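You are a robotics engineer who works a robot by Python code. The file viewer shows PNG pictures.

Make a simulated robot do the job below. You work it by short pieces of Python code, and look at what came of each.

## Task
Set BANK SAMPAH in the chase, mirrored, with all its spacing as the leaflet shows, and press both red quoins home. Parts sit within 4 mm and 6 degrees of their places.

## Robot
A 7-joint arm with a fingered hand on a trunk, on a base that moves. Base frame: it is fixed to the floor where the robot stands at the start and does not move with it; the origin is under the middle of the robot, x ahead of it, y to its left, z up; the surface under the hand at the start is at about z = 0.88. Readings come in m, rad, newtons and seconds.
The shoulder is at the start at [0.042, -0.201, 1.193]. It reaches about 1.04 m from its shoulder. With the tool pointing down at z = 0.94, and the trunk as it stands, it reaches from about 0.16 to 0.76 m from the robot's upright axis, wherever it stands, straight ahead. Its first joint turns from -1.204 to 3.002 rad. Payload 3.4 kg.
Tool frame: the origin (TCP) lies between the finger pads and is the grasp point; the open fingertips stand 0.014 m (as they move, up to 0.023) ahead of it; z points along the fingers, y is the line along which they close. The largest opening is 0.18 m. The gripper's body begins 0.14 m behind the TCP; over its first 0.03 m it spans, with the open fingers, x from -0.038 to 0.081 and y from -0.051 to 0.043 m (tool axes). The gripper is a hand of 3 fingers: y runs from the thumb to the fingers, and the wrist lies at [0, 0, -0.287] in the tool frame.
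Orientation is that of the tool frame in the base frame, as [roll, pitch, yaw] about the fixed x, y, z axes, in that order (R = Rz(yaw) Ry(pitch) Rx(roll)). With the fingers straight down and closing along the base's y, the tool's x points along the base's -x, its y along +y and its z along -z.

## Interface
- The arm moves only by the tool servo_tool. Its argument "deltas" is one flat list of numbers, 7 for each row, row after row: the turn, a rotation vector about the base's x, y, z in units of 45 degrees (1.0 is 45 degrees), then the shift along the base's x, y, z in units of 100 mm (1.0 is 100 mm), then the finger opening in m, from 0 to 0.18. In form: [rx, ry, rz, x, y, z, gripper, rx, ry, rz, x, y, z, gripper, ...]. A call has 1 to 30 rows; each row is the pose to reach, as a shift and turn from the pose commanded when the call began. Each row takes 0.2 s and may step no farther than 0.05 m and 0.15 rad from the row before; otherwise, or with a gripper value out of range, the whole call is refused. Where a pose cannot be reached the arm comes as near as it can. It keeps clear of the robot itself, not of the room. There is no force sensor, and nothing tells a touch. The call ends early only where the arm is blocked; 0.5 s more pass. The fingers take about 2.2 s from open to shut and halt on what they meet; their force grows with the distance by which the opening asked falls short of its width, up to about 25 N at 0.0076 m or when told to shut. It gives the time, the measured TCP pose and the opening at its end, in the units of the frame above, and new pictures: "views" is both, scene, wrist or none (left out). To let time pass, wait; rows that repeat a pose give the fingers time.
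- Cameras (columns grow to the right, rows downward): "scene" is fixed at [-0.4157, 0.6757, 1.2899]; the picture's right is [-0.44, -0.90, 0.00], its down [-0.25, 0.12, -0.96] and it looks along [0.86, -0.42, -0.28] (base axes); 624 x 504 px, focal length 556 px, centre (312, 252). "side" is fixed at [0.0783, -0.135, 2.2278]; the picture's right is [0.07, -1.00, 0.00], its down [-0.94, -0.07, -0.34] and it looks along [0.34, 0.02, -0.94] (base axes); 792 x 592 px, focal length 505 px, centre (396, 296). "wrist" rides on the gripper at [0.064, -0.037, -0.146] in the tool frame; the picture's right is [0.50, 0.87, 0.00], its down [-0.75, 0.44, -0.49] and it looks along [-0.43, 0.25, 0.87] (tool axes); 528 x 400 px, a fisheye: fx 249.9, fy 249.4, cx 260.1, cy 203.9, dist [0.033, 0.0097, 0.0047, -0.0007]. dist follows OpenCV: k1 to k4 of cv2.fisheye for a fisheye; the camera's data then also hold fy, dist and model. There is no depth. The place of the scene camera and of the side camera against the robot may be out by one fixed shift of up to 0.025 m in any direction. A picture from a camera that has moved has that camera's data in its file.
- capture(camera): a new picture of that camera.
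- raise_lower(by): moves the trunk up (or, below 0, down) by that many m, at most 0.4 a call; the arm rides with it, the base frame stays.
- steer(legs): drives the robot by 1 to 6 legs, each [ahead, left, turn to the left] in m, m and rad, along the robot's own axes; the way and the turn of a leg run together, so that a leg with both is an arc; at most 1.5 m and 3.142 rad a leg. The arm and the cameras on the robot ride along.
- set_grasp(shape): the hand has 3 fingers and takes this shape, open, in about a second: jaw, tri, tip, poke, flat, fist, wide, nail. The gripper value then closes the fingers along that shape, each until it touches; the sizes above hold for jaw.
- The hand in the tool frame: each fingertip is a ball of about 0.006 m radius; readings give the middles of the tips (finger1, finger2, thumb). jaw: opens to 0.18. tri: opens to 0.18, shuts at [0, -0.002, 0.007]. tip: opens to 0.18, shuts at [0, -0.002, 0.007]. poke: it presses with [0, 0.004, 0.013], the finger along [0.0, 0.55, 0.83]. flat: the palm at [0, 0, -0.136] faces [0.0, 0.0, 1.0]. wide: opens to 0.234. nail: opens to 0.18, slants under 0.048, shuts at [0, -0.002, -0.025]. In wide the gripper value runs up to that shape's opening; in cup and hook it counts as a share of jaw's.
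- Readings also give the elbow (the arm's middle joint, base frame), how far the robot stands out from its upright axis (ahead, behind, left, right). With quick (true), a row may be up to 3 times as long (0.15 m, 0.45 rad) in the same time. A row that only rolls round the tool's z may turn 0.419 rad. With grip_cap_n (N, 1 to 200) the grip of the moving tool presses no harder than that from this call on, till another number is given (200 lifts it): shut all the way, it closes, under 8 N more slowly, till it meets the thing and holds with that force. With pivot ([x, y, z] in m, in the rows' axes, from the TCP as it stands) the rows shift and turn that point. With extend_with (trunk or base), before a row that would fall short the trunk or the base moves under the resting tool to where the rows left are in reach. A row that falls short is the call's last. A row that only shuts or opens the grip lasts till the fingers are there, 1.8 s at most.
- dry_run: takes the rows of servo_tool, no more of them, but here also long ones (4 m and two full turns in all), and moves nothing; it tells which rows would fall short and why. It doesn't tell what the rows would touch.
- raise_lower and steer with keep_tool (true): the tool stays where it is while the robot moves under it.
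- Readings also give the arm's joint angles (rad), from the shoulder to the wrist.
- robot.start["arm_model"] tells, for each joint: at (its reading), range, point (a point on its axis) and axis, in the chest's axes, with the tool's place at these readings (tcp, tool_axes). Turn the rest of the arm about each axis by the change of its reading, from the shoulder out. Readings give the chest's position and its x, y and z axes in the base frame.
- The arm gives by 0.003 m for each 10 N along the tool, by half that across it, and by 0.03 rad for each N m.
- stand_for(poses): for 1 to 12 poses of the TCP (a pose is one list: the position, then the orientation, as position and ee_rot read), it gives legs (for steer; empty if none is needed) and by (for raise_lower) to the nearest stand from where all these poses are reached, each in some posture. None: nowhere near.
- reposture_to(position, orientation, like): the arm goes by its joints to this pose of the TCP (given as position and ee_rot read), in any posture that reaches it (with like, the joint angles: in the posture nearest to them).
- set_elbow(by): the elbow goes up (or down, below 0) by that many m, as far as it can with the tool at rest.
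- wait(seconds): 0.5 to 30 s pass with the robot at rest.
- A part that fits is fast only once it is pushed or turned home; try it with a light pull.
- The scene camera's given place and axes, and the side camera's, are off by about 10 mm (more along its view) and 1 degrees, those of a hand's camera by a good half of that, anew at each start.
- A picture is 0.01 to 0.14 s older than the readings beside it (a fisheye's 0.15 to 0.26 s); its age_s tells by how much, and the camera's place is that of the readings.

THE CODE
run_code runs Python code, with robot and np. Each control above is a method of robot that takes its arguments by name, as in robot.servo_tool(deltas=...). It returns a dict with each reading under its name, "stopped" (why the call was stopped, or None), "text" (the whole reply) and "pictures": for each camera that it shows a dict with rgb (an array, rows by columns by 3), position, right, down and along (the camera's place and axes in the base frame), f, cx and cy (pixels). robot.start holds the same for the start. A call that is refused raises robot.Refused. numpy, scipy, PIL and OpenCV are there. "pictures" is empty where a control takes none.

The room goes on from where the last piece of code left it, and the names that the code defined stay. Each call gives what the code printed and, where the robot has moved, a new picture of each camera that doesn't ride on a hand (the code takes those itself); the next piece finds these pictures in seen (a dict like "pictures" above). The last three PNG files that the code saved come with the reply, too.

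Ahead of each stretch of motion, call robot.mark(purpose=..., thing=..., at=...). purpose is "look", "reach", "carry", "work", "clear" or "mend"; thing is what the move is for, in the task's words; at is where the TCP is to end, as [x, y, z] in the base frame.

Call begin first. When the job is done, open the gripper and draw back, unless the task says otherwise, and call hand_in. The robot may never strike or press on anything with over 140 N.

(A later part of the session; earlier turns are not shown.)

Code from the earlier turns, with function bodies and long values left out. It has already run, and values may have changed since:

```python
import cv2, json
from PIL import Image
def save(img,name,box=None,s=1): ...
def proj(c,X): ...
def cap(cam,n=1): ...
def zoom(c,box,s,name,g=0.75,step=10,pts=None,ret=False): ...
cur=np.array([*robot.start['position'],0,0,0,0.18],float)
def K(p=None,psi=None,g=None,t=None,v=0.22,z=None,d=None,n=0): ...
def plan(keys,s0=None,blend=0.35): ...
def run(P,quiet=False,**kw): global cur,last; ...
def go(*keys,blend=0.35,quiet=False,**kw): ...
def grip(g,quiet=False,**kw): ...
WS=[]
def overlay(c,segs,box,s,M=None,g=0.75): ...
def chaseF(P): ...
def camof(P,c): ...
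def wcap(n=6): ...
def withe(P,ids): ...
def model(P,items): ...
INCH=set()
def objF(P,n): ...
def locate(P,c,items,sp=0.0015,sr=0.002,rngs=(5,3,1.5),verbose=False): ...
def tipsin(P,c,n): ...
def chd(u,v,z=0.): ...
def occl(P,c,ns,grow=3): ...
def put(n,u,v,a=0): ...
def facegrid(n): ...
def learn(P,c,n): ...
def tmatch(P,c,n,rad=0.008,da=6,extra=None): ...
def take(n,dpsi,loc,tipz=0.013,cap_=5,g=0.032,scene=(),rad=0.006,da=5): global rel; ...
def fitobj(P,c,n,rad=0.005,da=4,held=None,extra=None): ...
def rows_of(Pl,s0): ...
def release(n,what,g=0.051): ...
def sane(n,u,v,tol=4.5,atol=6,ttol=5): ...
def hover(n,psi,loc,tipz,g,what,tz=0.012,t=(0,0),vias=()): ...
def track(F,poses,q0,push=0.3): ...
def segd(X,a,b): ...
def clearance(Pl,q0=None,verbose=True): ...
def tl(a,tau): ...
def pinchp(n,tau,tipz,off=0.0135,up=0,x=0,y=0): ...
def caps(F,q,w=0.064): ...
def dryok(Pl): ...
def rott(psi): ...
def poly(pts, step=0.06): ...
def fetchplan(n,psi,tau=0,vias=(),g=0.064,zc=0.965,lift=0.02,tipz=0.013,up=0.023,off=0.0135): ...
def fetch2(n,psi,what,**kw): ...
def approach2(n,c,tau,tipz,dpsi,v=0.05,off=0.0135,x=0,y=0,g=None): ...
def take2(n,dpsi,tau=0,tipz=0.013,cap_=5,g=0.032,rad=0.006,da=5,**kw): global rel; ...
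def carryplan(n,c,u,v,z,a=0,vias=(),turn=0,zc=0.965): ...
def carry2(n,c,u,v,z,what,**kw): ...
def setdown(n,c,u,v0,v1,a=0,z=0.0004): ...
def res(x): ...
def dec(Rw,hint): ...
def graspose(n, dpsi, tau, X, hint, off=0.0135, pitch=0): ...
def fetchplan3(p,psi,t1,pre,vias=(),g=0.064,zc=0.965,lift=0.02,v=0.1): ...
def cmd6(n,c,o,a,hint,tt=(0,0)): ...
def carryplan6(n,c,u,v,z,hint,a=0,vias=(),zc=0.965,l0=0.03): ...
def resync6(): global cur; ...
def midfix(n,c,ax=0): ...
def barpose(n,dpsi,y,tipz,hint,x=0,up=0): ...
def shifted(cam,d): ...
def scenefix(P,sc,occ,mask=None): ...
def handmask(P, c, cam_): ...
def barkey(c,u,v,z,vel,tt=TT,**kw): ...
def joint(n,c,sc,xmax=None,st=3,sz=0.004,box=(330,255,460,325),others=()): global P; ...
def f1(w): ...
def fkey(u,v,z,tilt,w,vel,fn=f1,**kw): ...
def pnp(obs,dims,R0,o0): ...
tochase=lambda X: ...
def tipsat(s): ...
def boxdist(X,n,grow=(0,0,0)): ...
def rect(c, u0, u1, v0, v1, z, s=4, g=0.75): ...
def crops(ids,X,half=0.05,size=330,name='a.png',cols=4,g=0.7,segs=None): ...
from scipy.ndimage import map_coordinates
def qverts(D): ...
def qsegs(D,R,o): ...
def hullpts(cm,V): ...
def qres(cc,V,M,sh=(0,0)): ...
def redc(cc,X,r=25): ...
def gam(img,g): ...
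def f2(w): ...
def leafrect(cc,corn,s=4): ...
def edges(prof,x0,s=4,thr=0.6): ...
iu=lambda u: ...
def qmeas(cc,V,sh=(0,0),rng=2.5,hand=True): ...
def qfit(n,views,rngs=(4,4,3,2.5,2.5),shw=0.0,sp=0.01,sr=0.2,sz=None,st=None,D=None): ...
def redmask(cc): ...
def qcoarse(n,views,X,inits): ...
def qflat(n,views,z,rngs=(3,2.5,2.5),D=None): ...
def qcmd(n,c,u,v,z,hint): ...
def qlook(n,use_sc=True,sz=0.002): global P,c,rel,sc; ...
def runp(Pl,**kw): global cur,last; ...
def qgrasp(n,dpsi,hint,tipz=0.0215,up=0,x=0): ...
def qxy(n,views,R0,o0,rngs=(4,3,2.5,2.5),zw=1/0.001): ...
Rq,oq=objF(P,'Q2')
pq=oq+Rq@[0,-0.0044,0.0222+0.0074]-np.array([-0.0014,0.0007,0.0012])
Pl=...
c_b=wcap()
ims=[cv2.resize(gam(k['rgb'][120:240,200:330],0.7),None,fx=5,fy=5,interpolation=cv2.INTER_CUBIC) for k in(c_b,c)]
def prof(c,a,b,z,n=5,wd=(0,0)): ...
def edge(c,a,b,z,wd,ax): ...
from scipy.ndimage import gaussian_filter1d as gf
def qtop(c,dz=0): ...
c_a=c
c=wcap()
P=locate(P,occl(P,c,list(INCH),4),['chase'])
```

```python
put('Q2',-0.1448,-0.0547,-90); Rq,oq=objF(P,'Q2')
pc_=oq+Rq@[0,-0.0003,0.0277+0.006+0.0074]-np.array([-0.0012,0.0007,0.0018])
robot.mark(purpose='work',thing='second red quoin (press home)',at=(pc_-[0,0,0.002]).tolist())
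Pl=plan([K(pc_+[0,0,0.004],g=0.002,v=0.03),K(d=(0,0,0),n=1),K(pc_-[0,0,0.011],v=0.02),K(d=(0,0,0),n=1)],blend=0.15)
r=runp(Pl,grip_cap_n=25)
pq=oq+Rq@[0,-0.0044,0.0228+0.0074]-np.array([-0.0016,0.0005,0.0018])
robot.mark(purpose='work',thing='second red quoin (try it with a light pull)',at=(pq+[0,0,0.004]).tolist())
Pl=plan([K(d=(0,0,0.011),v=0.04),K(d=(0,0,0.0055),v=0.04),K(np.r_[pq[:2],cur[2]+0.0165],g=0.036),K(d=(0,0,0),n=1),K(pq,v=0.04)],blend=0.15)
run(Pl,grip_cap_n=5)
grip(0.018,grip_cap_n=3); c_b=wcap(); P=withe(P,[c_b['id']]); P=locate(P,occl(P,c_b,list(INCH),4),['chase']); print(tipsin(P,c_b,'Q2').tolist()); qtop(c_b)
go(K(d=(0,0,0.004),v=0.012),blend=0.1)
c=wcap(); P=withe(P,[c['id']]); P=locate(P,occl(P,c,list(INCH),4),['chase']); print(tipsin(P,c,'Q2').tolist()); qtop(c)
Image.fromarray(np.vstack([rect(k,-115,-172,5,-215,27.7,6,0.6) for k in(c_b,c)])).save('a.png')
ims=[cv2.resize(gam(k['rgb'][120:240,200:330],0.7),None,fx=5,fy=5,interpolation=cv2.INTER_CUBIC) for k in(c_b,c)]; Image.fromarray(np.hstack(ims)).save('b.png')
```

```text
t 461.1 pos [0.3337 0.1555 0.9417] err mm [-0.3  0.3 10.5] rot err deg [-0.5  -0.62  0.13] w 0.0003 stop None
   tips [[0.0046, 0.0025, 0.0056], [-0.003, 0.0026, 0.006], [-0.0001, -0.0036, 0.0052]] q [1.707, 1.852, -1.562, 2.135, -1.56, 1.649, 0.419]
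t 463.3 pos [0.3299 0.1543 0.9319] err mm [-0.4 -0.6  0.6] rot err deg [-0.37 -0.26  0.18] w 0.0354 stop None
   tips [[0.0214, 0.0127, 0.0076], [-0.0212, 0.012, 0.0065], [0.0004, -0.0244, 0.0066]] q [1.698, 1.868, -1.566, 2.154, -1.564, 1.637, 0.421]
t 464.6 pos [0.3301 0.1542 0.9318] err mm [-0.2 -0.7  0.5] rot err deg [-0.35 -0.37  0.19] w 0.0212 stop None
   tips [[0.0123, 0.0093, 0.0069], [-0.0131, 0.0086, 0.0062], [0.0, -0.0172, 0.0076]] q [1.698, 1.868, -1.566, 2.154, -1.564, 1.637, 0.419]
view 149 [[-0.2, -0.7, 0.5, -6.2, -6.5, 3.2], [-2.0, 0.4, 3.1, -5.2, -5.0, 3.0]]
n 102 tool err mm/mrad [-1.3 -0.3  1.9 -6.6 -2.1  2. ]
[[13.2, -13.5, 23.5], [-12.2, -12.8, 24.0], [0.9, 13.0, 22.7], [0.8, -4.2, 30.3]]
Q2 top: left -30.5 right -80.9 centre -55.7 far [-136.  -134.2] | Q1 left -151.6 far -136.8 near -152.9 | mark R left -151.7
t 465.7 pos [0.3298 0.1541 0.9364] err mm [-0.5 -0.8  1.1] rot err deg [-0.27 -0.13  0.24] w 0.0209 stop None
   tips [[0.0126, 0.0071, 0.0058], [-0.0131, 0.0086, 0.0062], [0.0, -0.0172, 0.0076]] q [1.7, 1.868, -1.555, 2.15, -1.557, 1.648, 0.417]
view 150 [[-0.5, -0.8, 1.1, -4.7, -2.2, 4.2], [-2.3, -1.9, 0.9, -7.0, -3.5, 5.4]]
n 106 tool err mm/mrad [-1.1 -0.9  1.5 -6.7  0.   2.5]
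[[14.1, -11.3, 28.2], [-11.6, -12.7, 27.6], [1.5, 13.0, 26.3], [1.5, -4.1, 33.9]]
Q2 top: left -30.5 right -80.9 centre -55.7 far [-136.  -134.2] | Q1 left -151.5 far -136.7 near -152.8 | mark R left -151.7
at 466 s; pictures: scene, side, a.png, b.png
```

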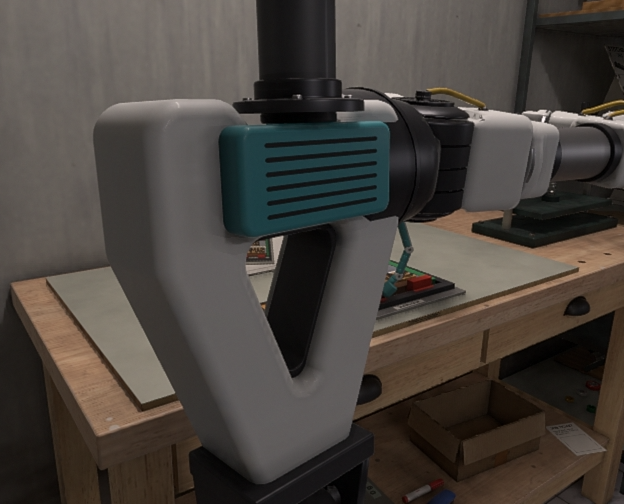

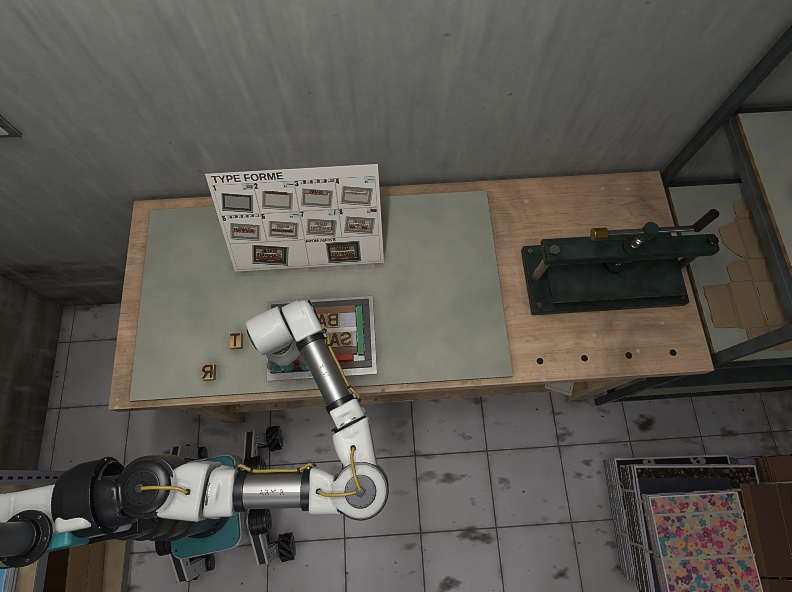

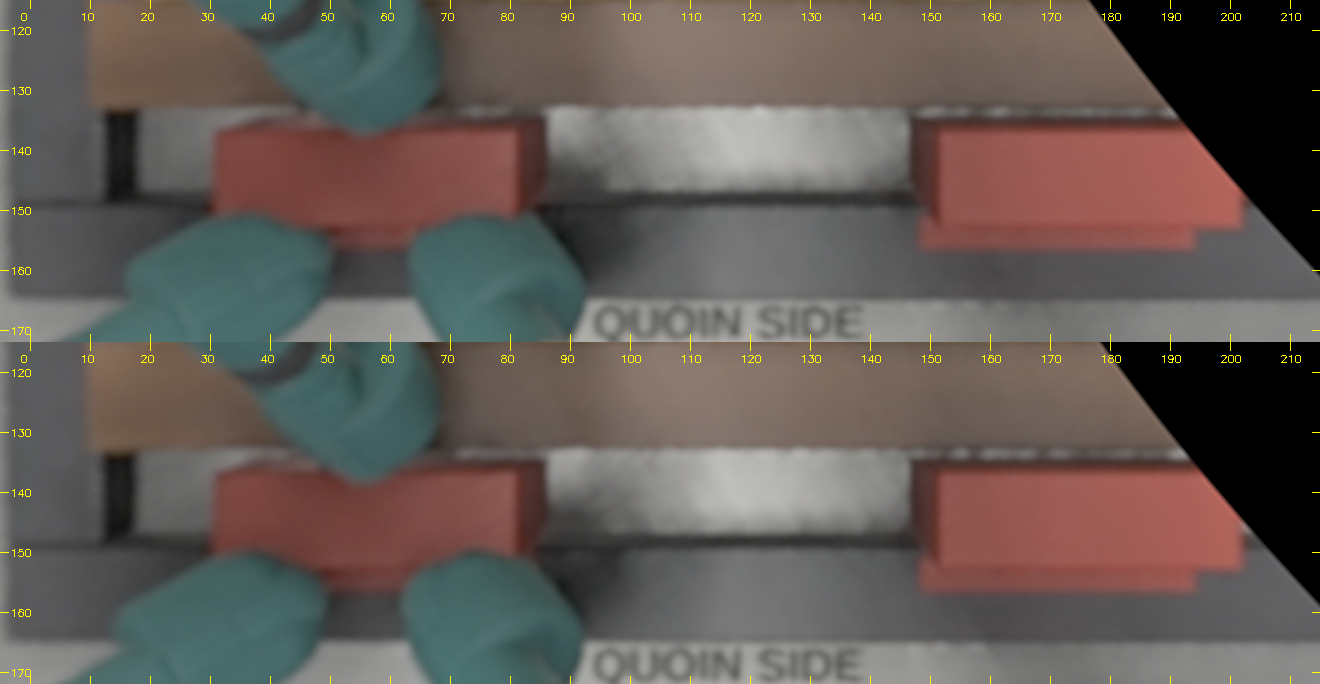

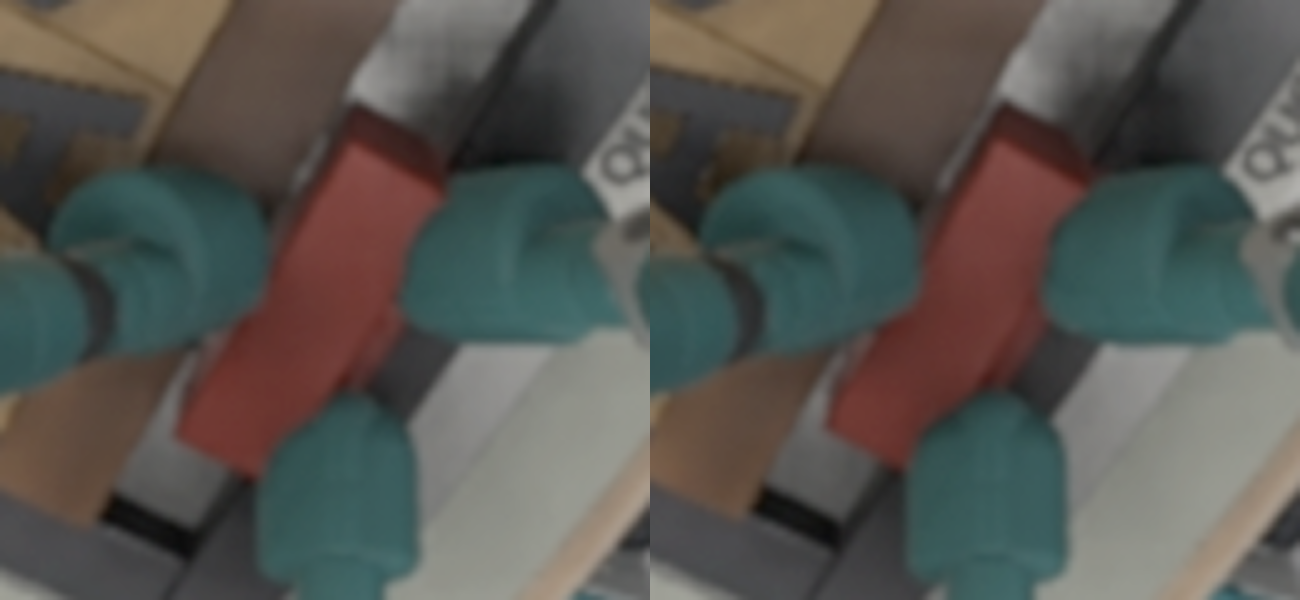

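```python
pe=np.array([0.30,0.19,1.06])
robot.mark(purpose='clear',thing='second red quoin and the finished forme',at=pe.tolist())
Pl=plan([K(d=(0,0,0.003),g=0.034,v=0.03),K(d=(0,0,0.035),g=0.05,v=0.12),K(pe,g=0.09,v=0.18)],blend=0.25); dryok(Pl)
run(Pl,grip_cap_n=5)
c=wcap(); P=withe(P,[c['id']]); P=locate(P,occl(P,c,list(INCH),4),['chase'])
for i in (129,132,133,134,135):
    k=WS[i]; print(i,'Q1 left %.1f right %.1f far %.1f'%(edge(k,(-143,-147),(-143,-155),27.7,(2,0),1),edge(k,(-143,-197),(-143,-203),27.7,(2,0),1),edge(k,(-135.6,-196),(-140,-196),27.7,(0,2),0)))
sd=cap('side',4)
save(overlay(camof(P,c),model(P,['chase'])[0],(0,0,528,400),2.6),'b.png')
Image.fromarray(rect(c,25,-178,22,-252,15,5)).save('a.png')
zoom(sd,(170,280,400,400),6,'c.png')
```

```text
t 467.7 pos [0.3    0.1919 1.0593] err mm [ 0.   1.9 -0.7] rot err deg [-0.35 -0.37  0.3 ] w 0.0887 stop None
   tips [[0.0445, 0.025, 0.0085], [-0.0444, 0.0244, 0.0067], [-0.0003, -0.0516, 0.0069]] q [1.827, 1.754, -1.299, 2.196, -1.332, 1.965, 0.616]
view 151 [[0.0, 1.9, -0.7, -6.2, -6.5, 5.2], [-1.1, 2.1, -0.6, -5.6, -6.2, 2.9]]
n 84 tool err mm/mrad [-0.2  1.5  0.7 -5.4 -5.3  2.1]
129 Q1 left -150.7 right -200.7 far -137.4
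132 Q1 left -150.2 right -200.4 far -137.1
133 Q1 left -150.5 right -200.4 far -137.2
134 Q1 left -150.4 right -200.4 far -137.4
135 Q1 left -150.4 right -200.4 far -137.1
at 468 s; pictures: scene, side, b.png, a.png, c.png
```

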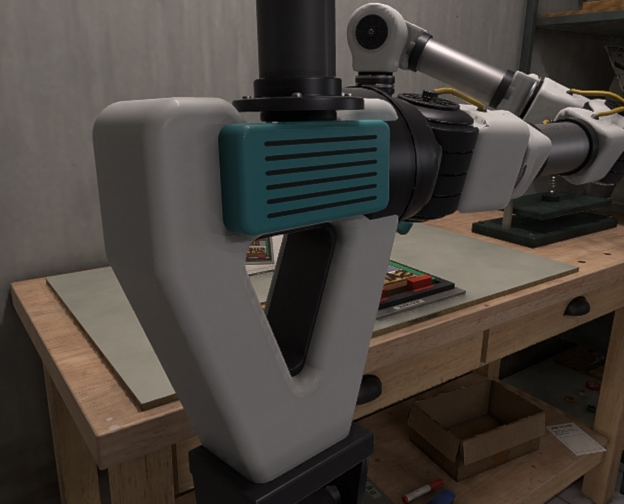

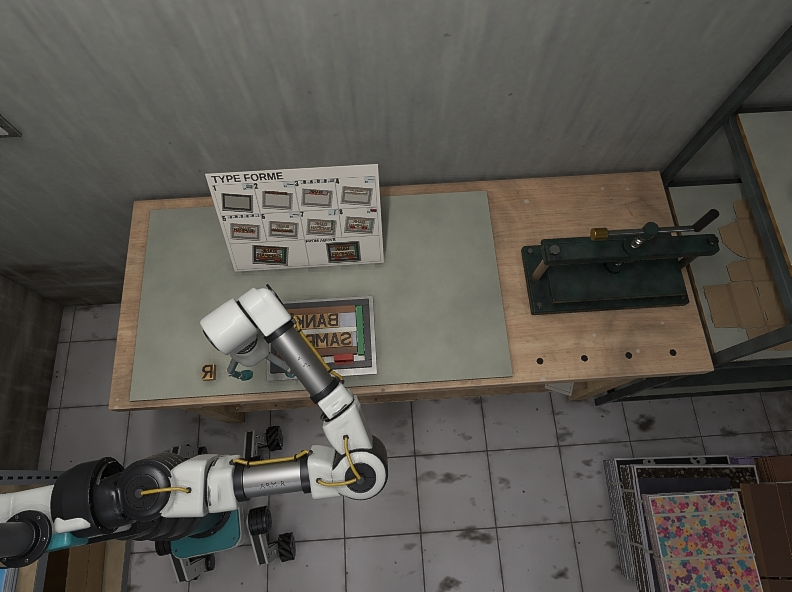

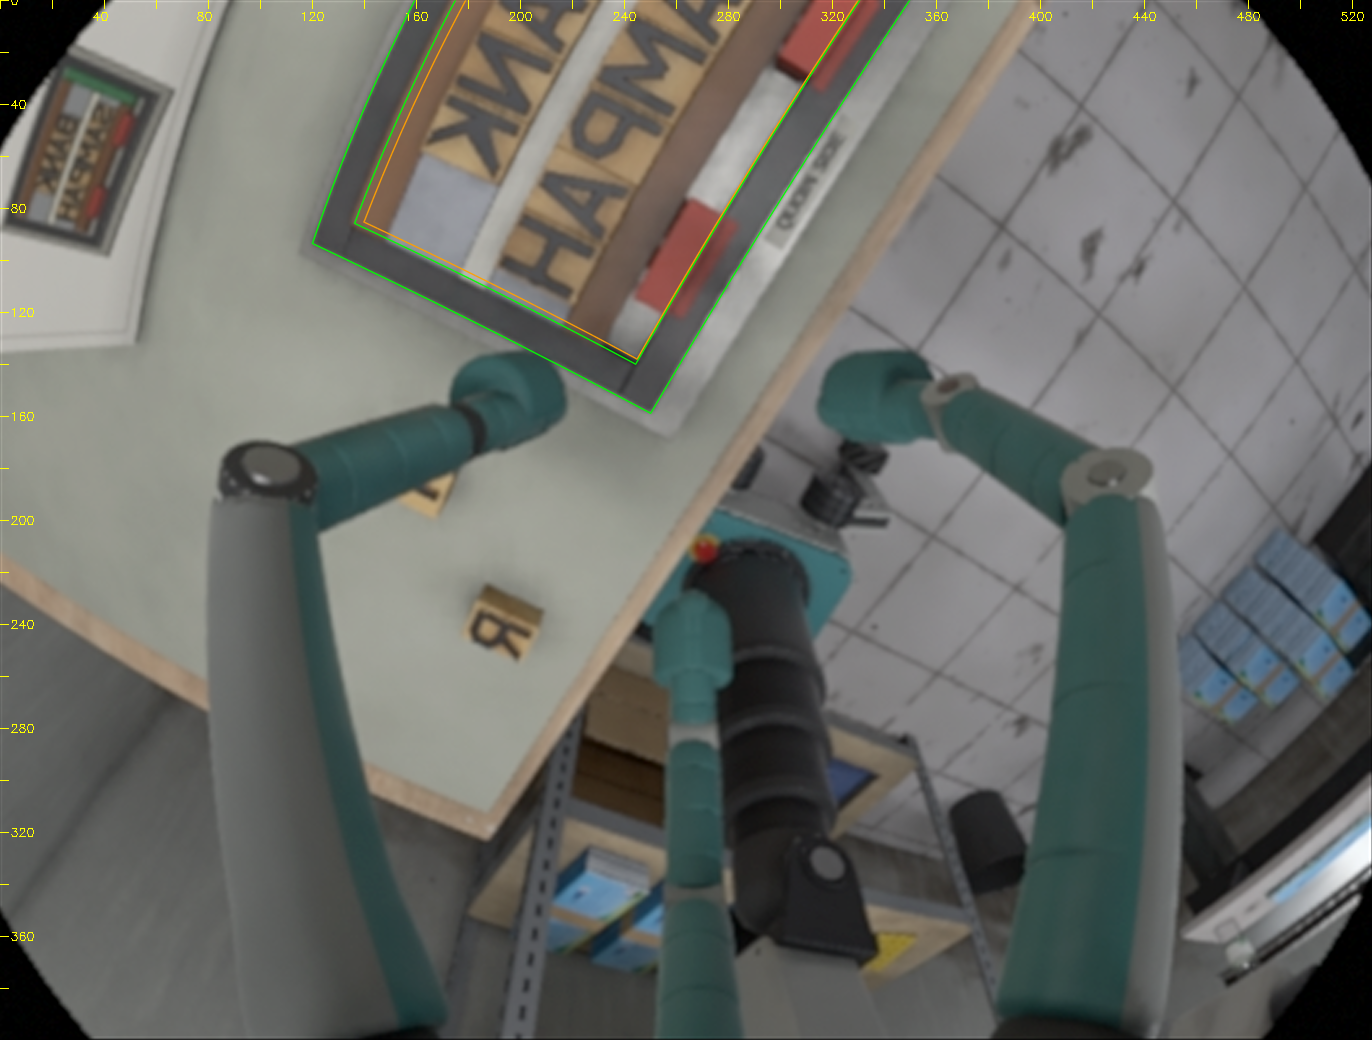

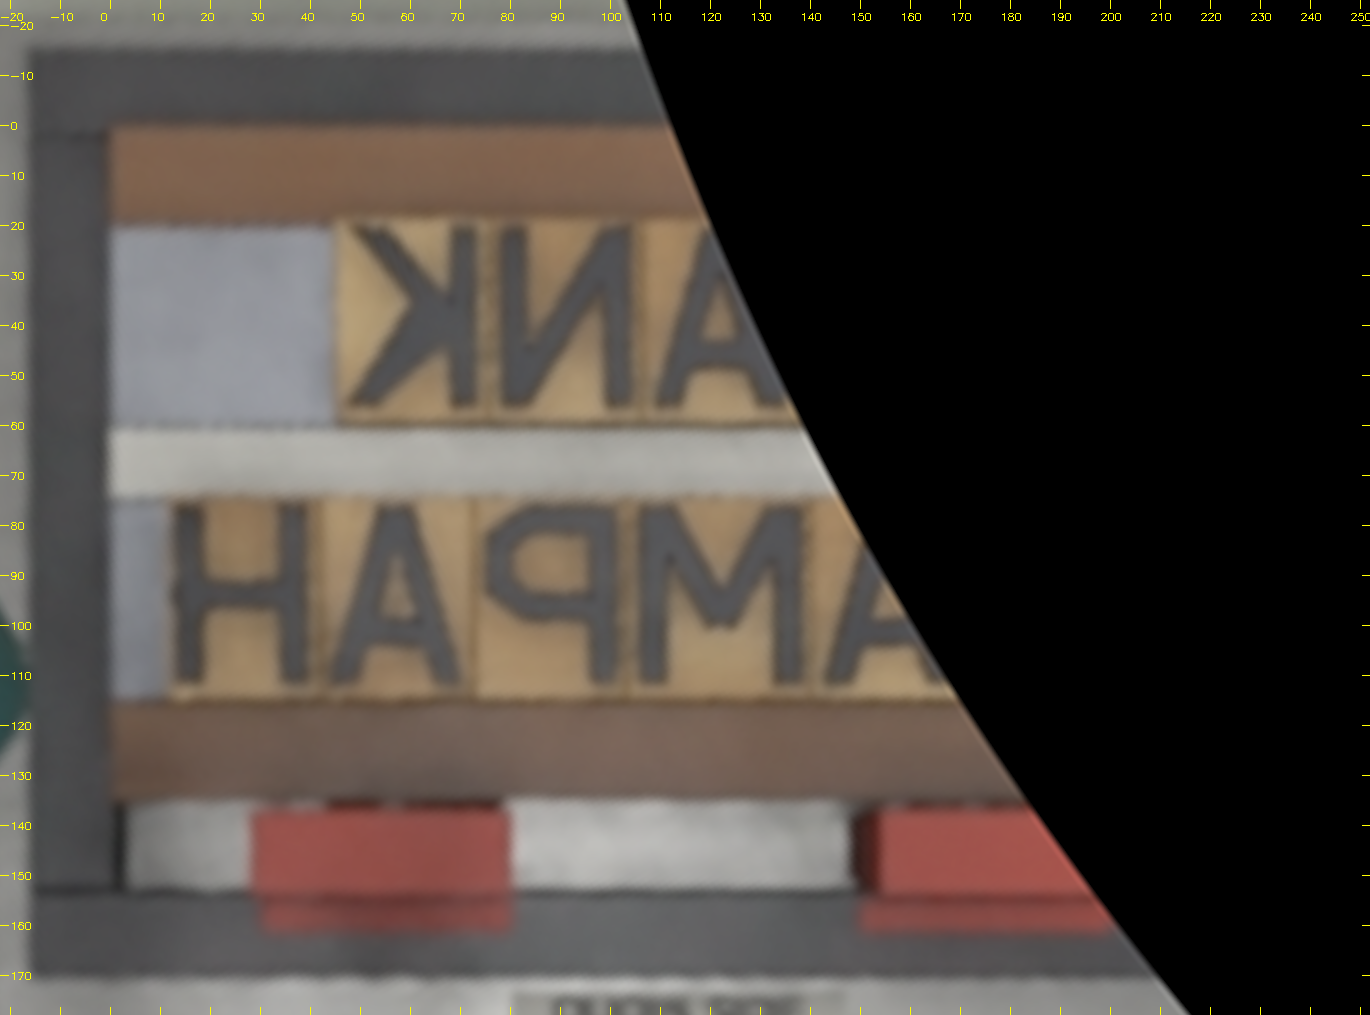

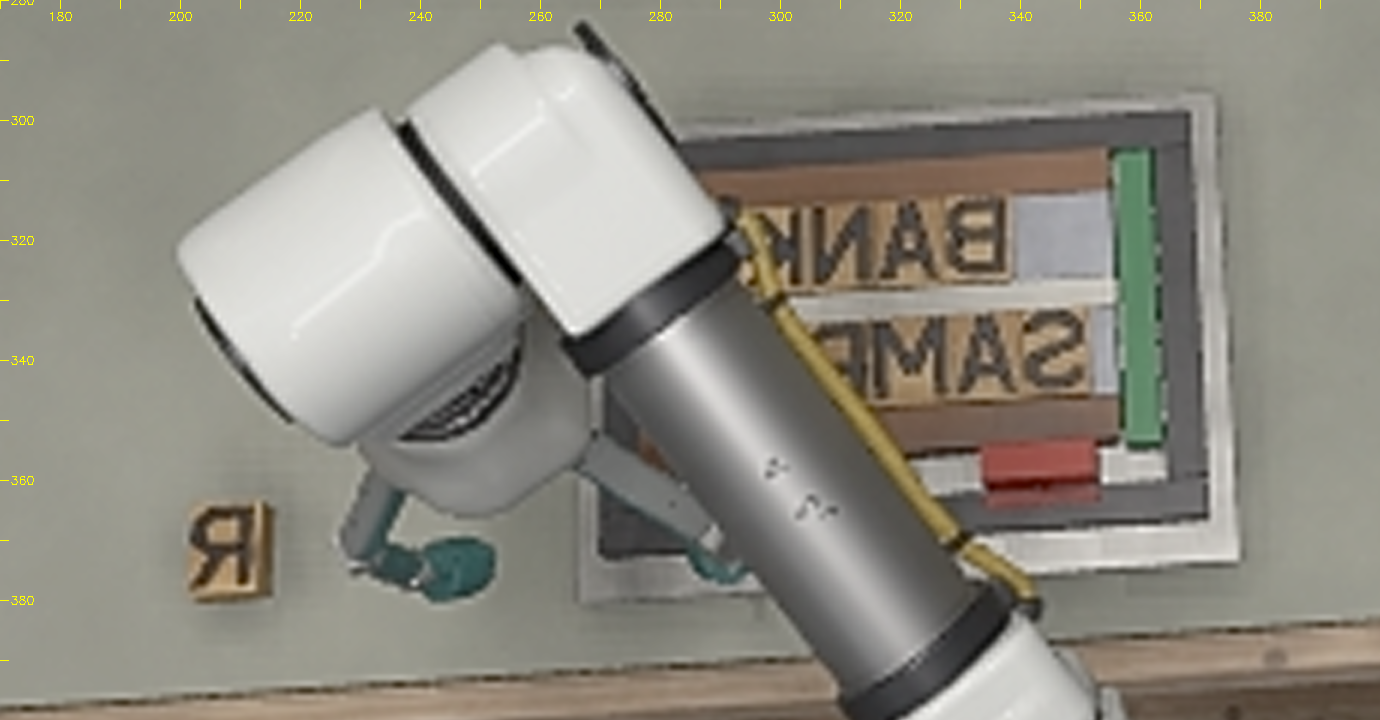

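Request:
hand_in()

```text
Handed in.
```

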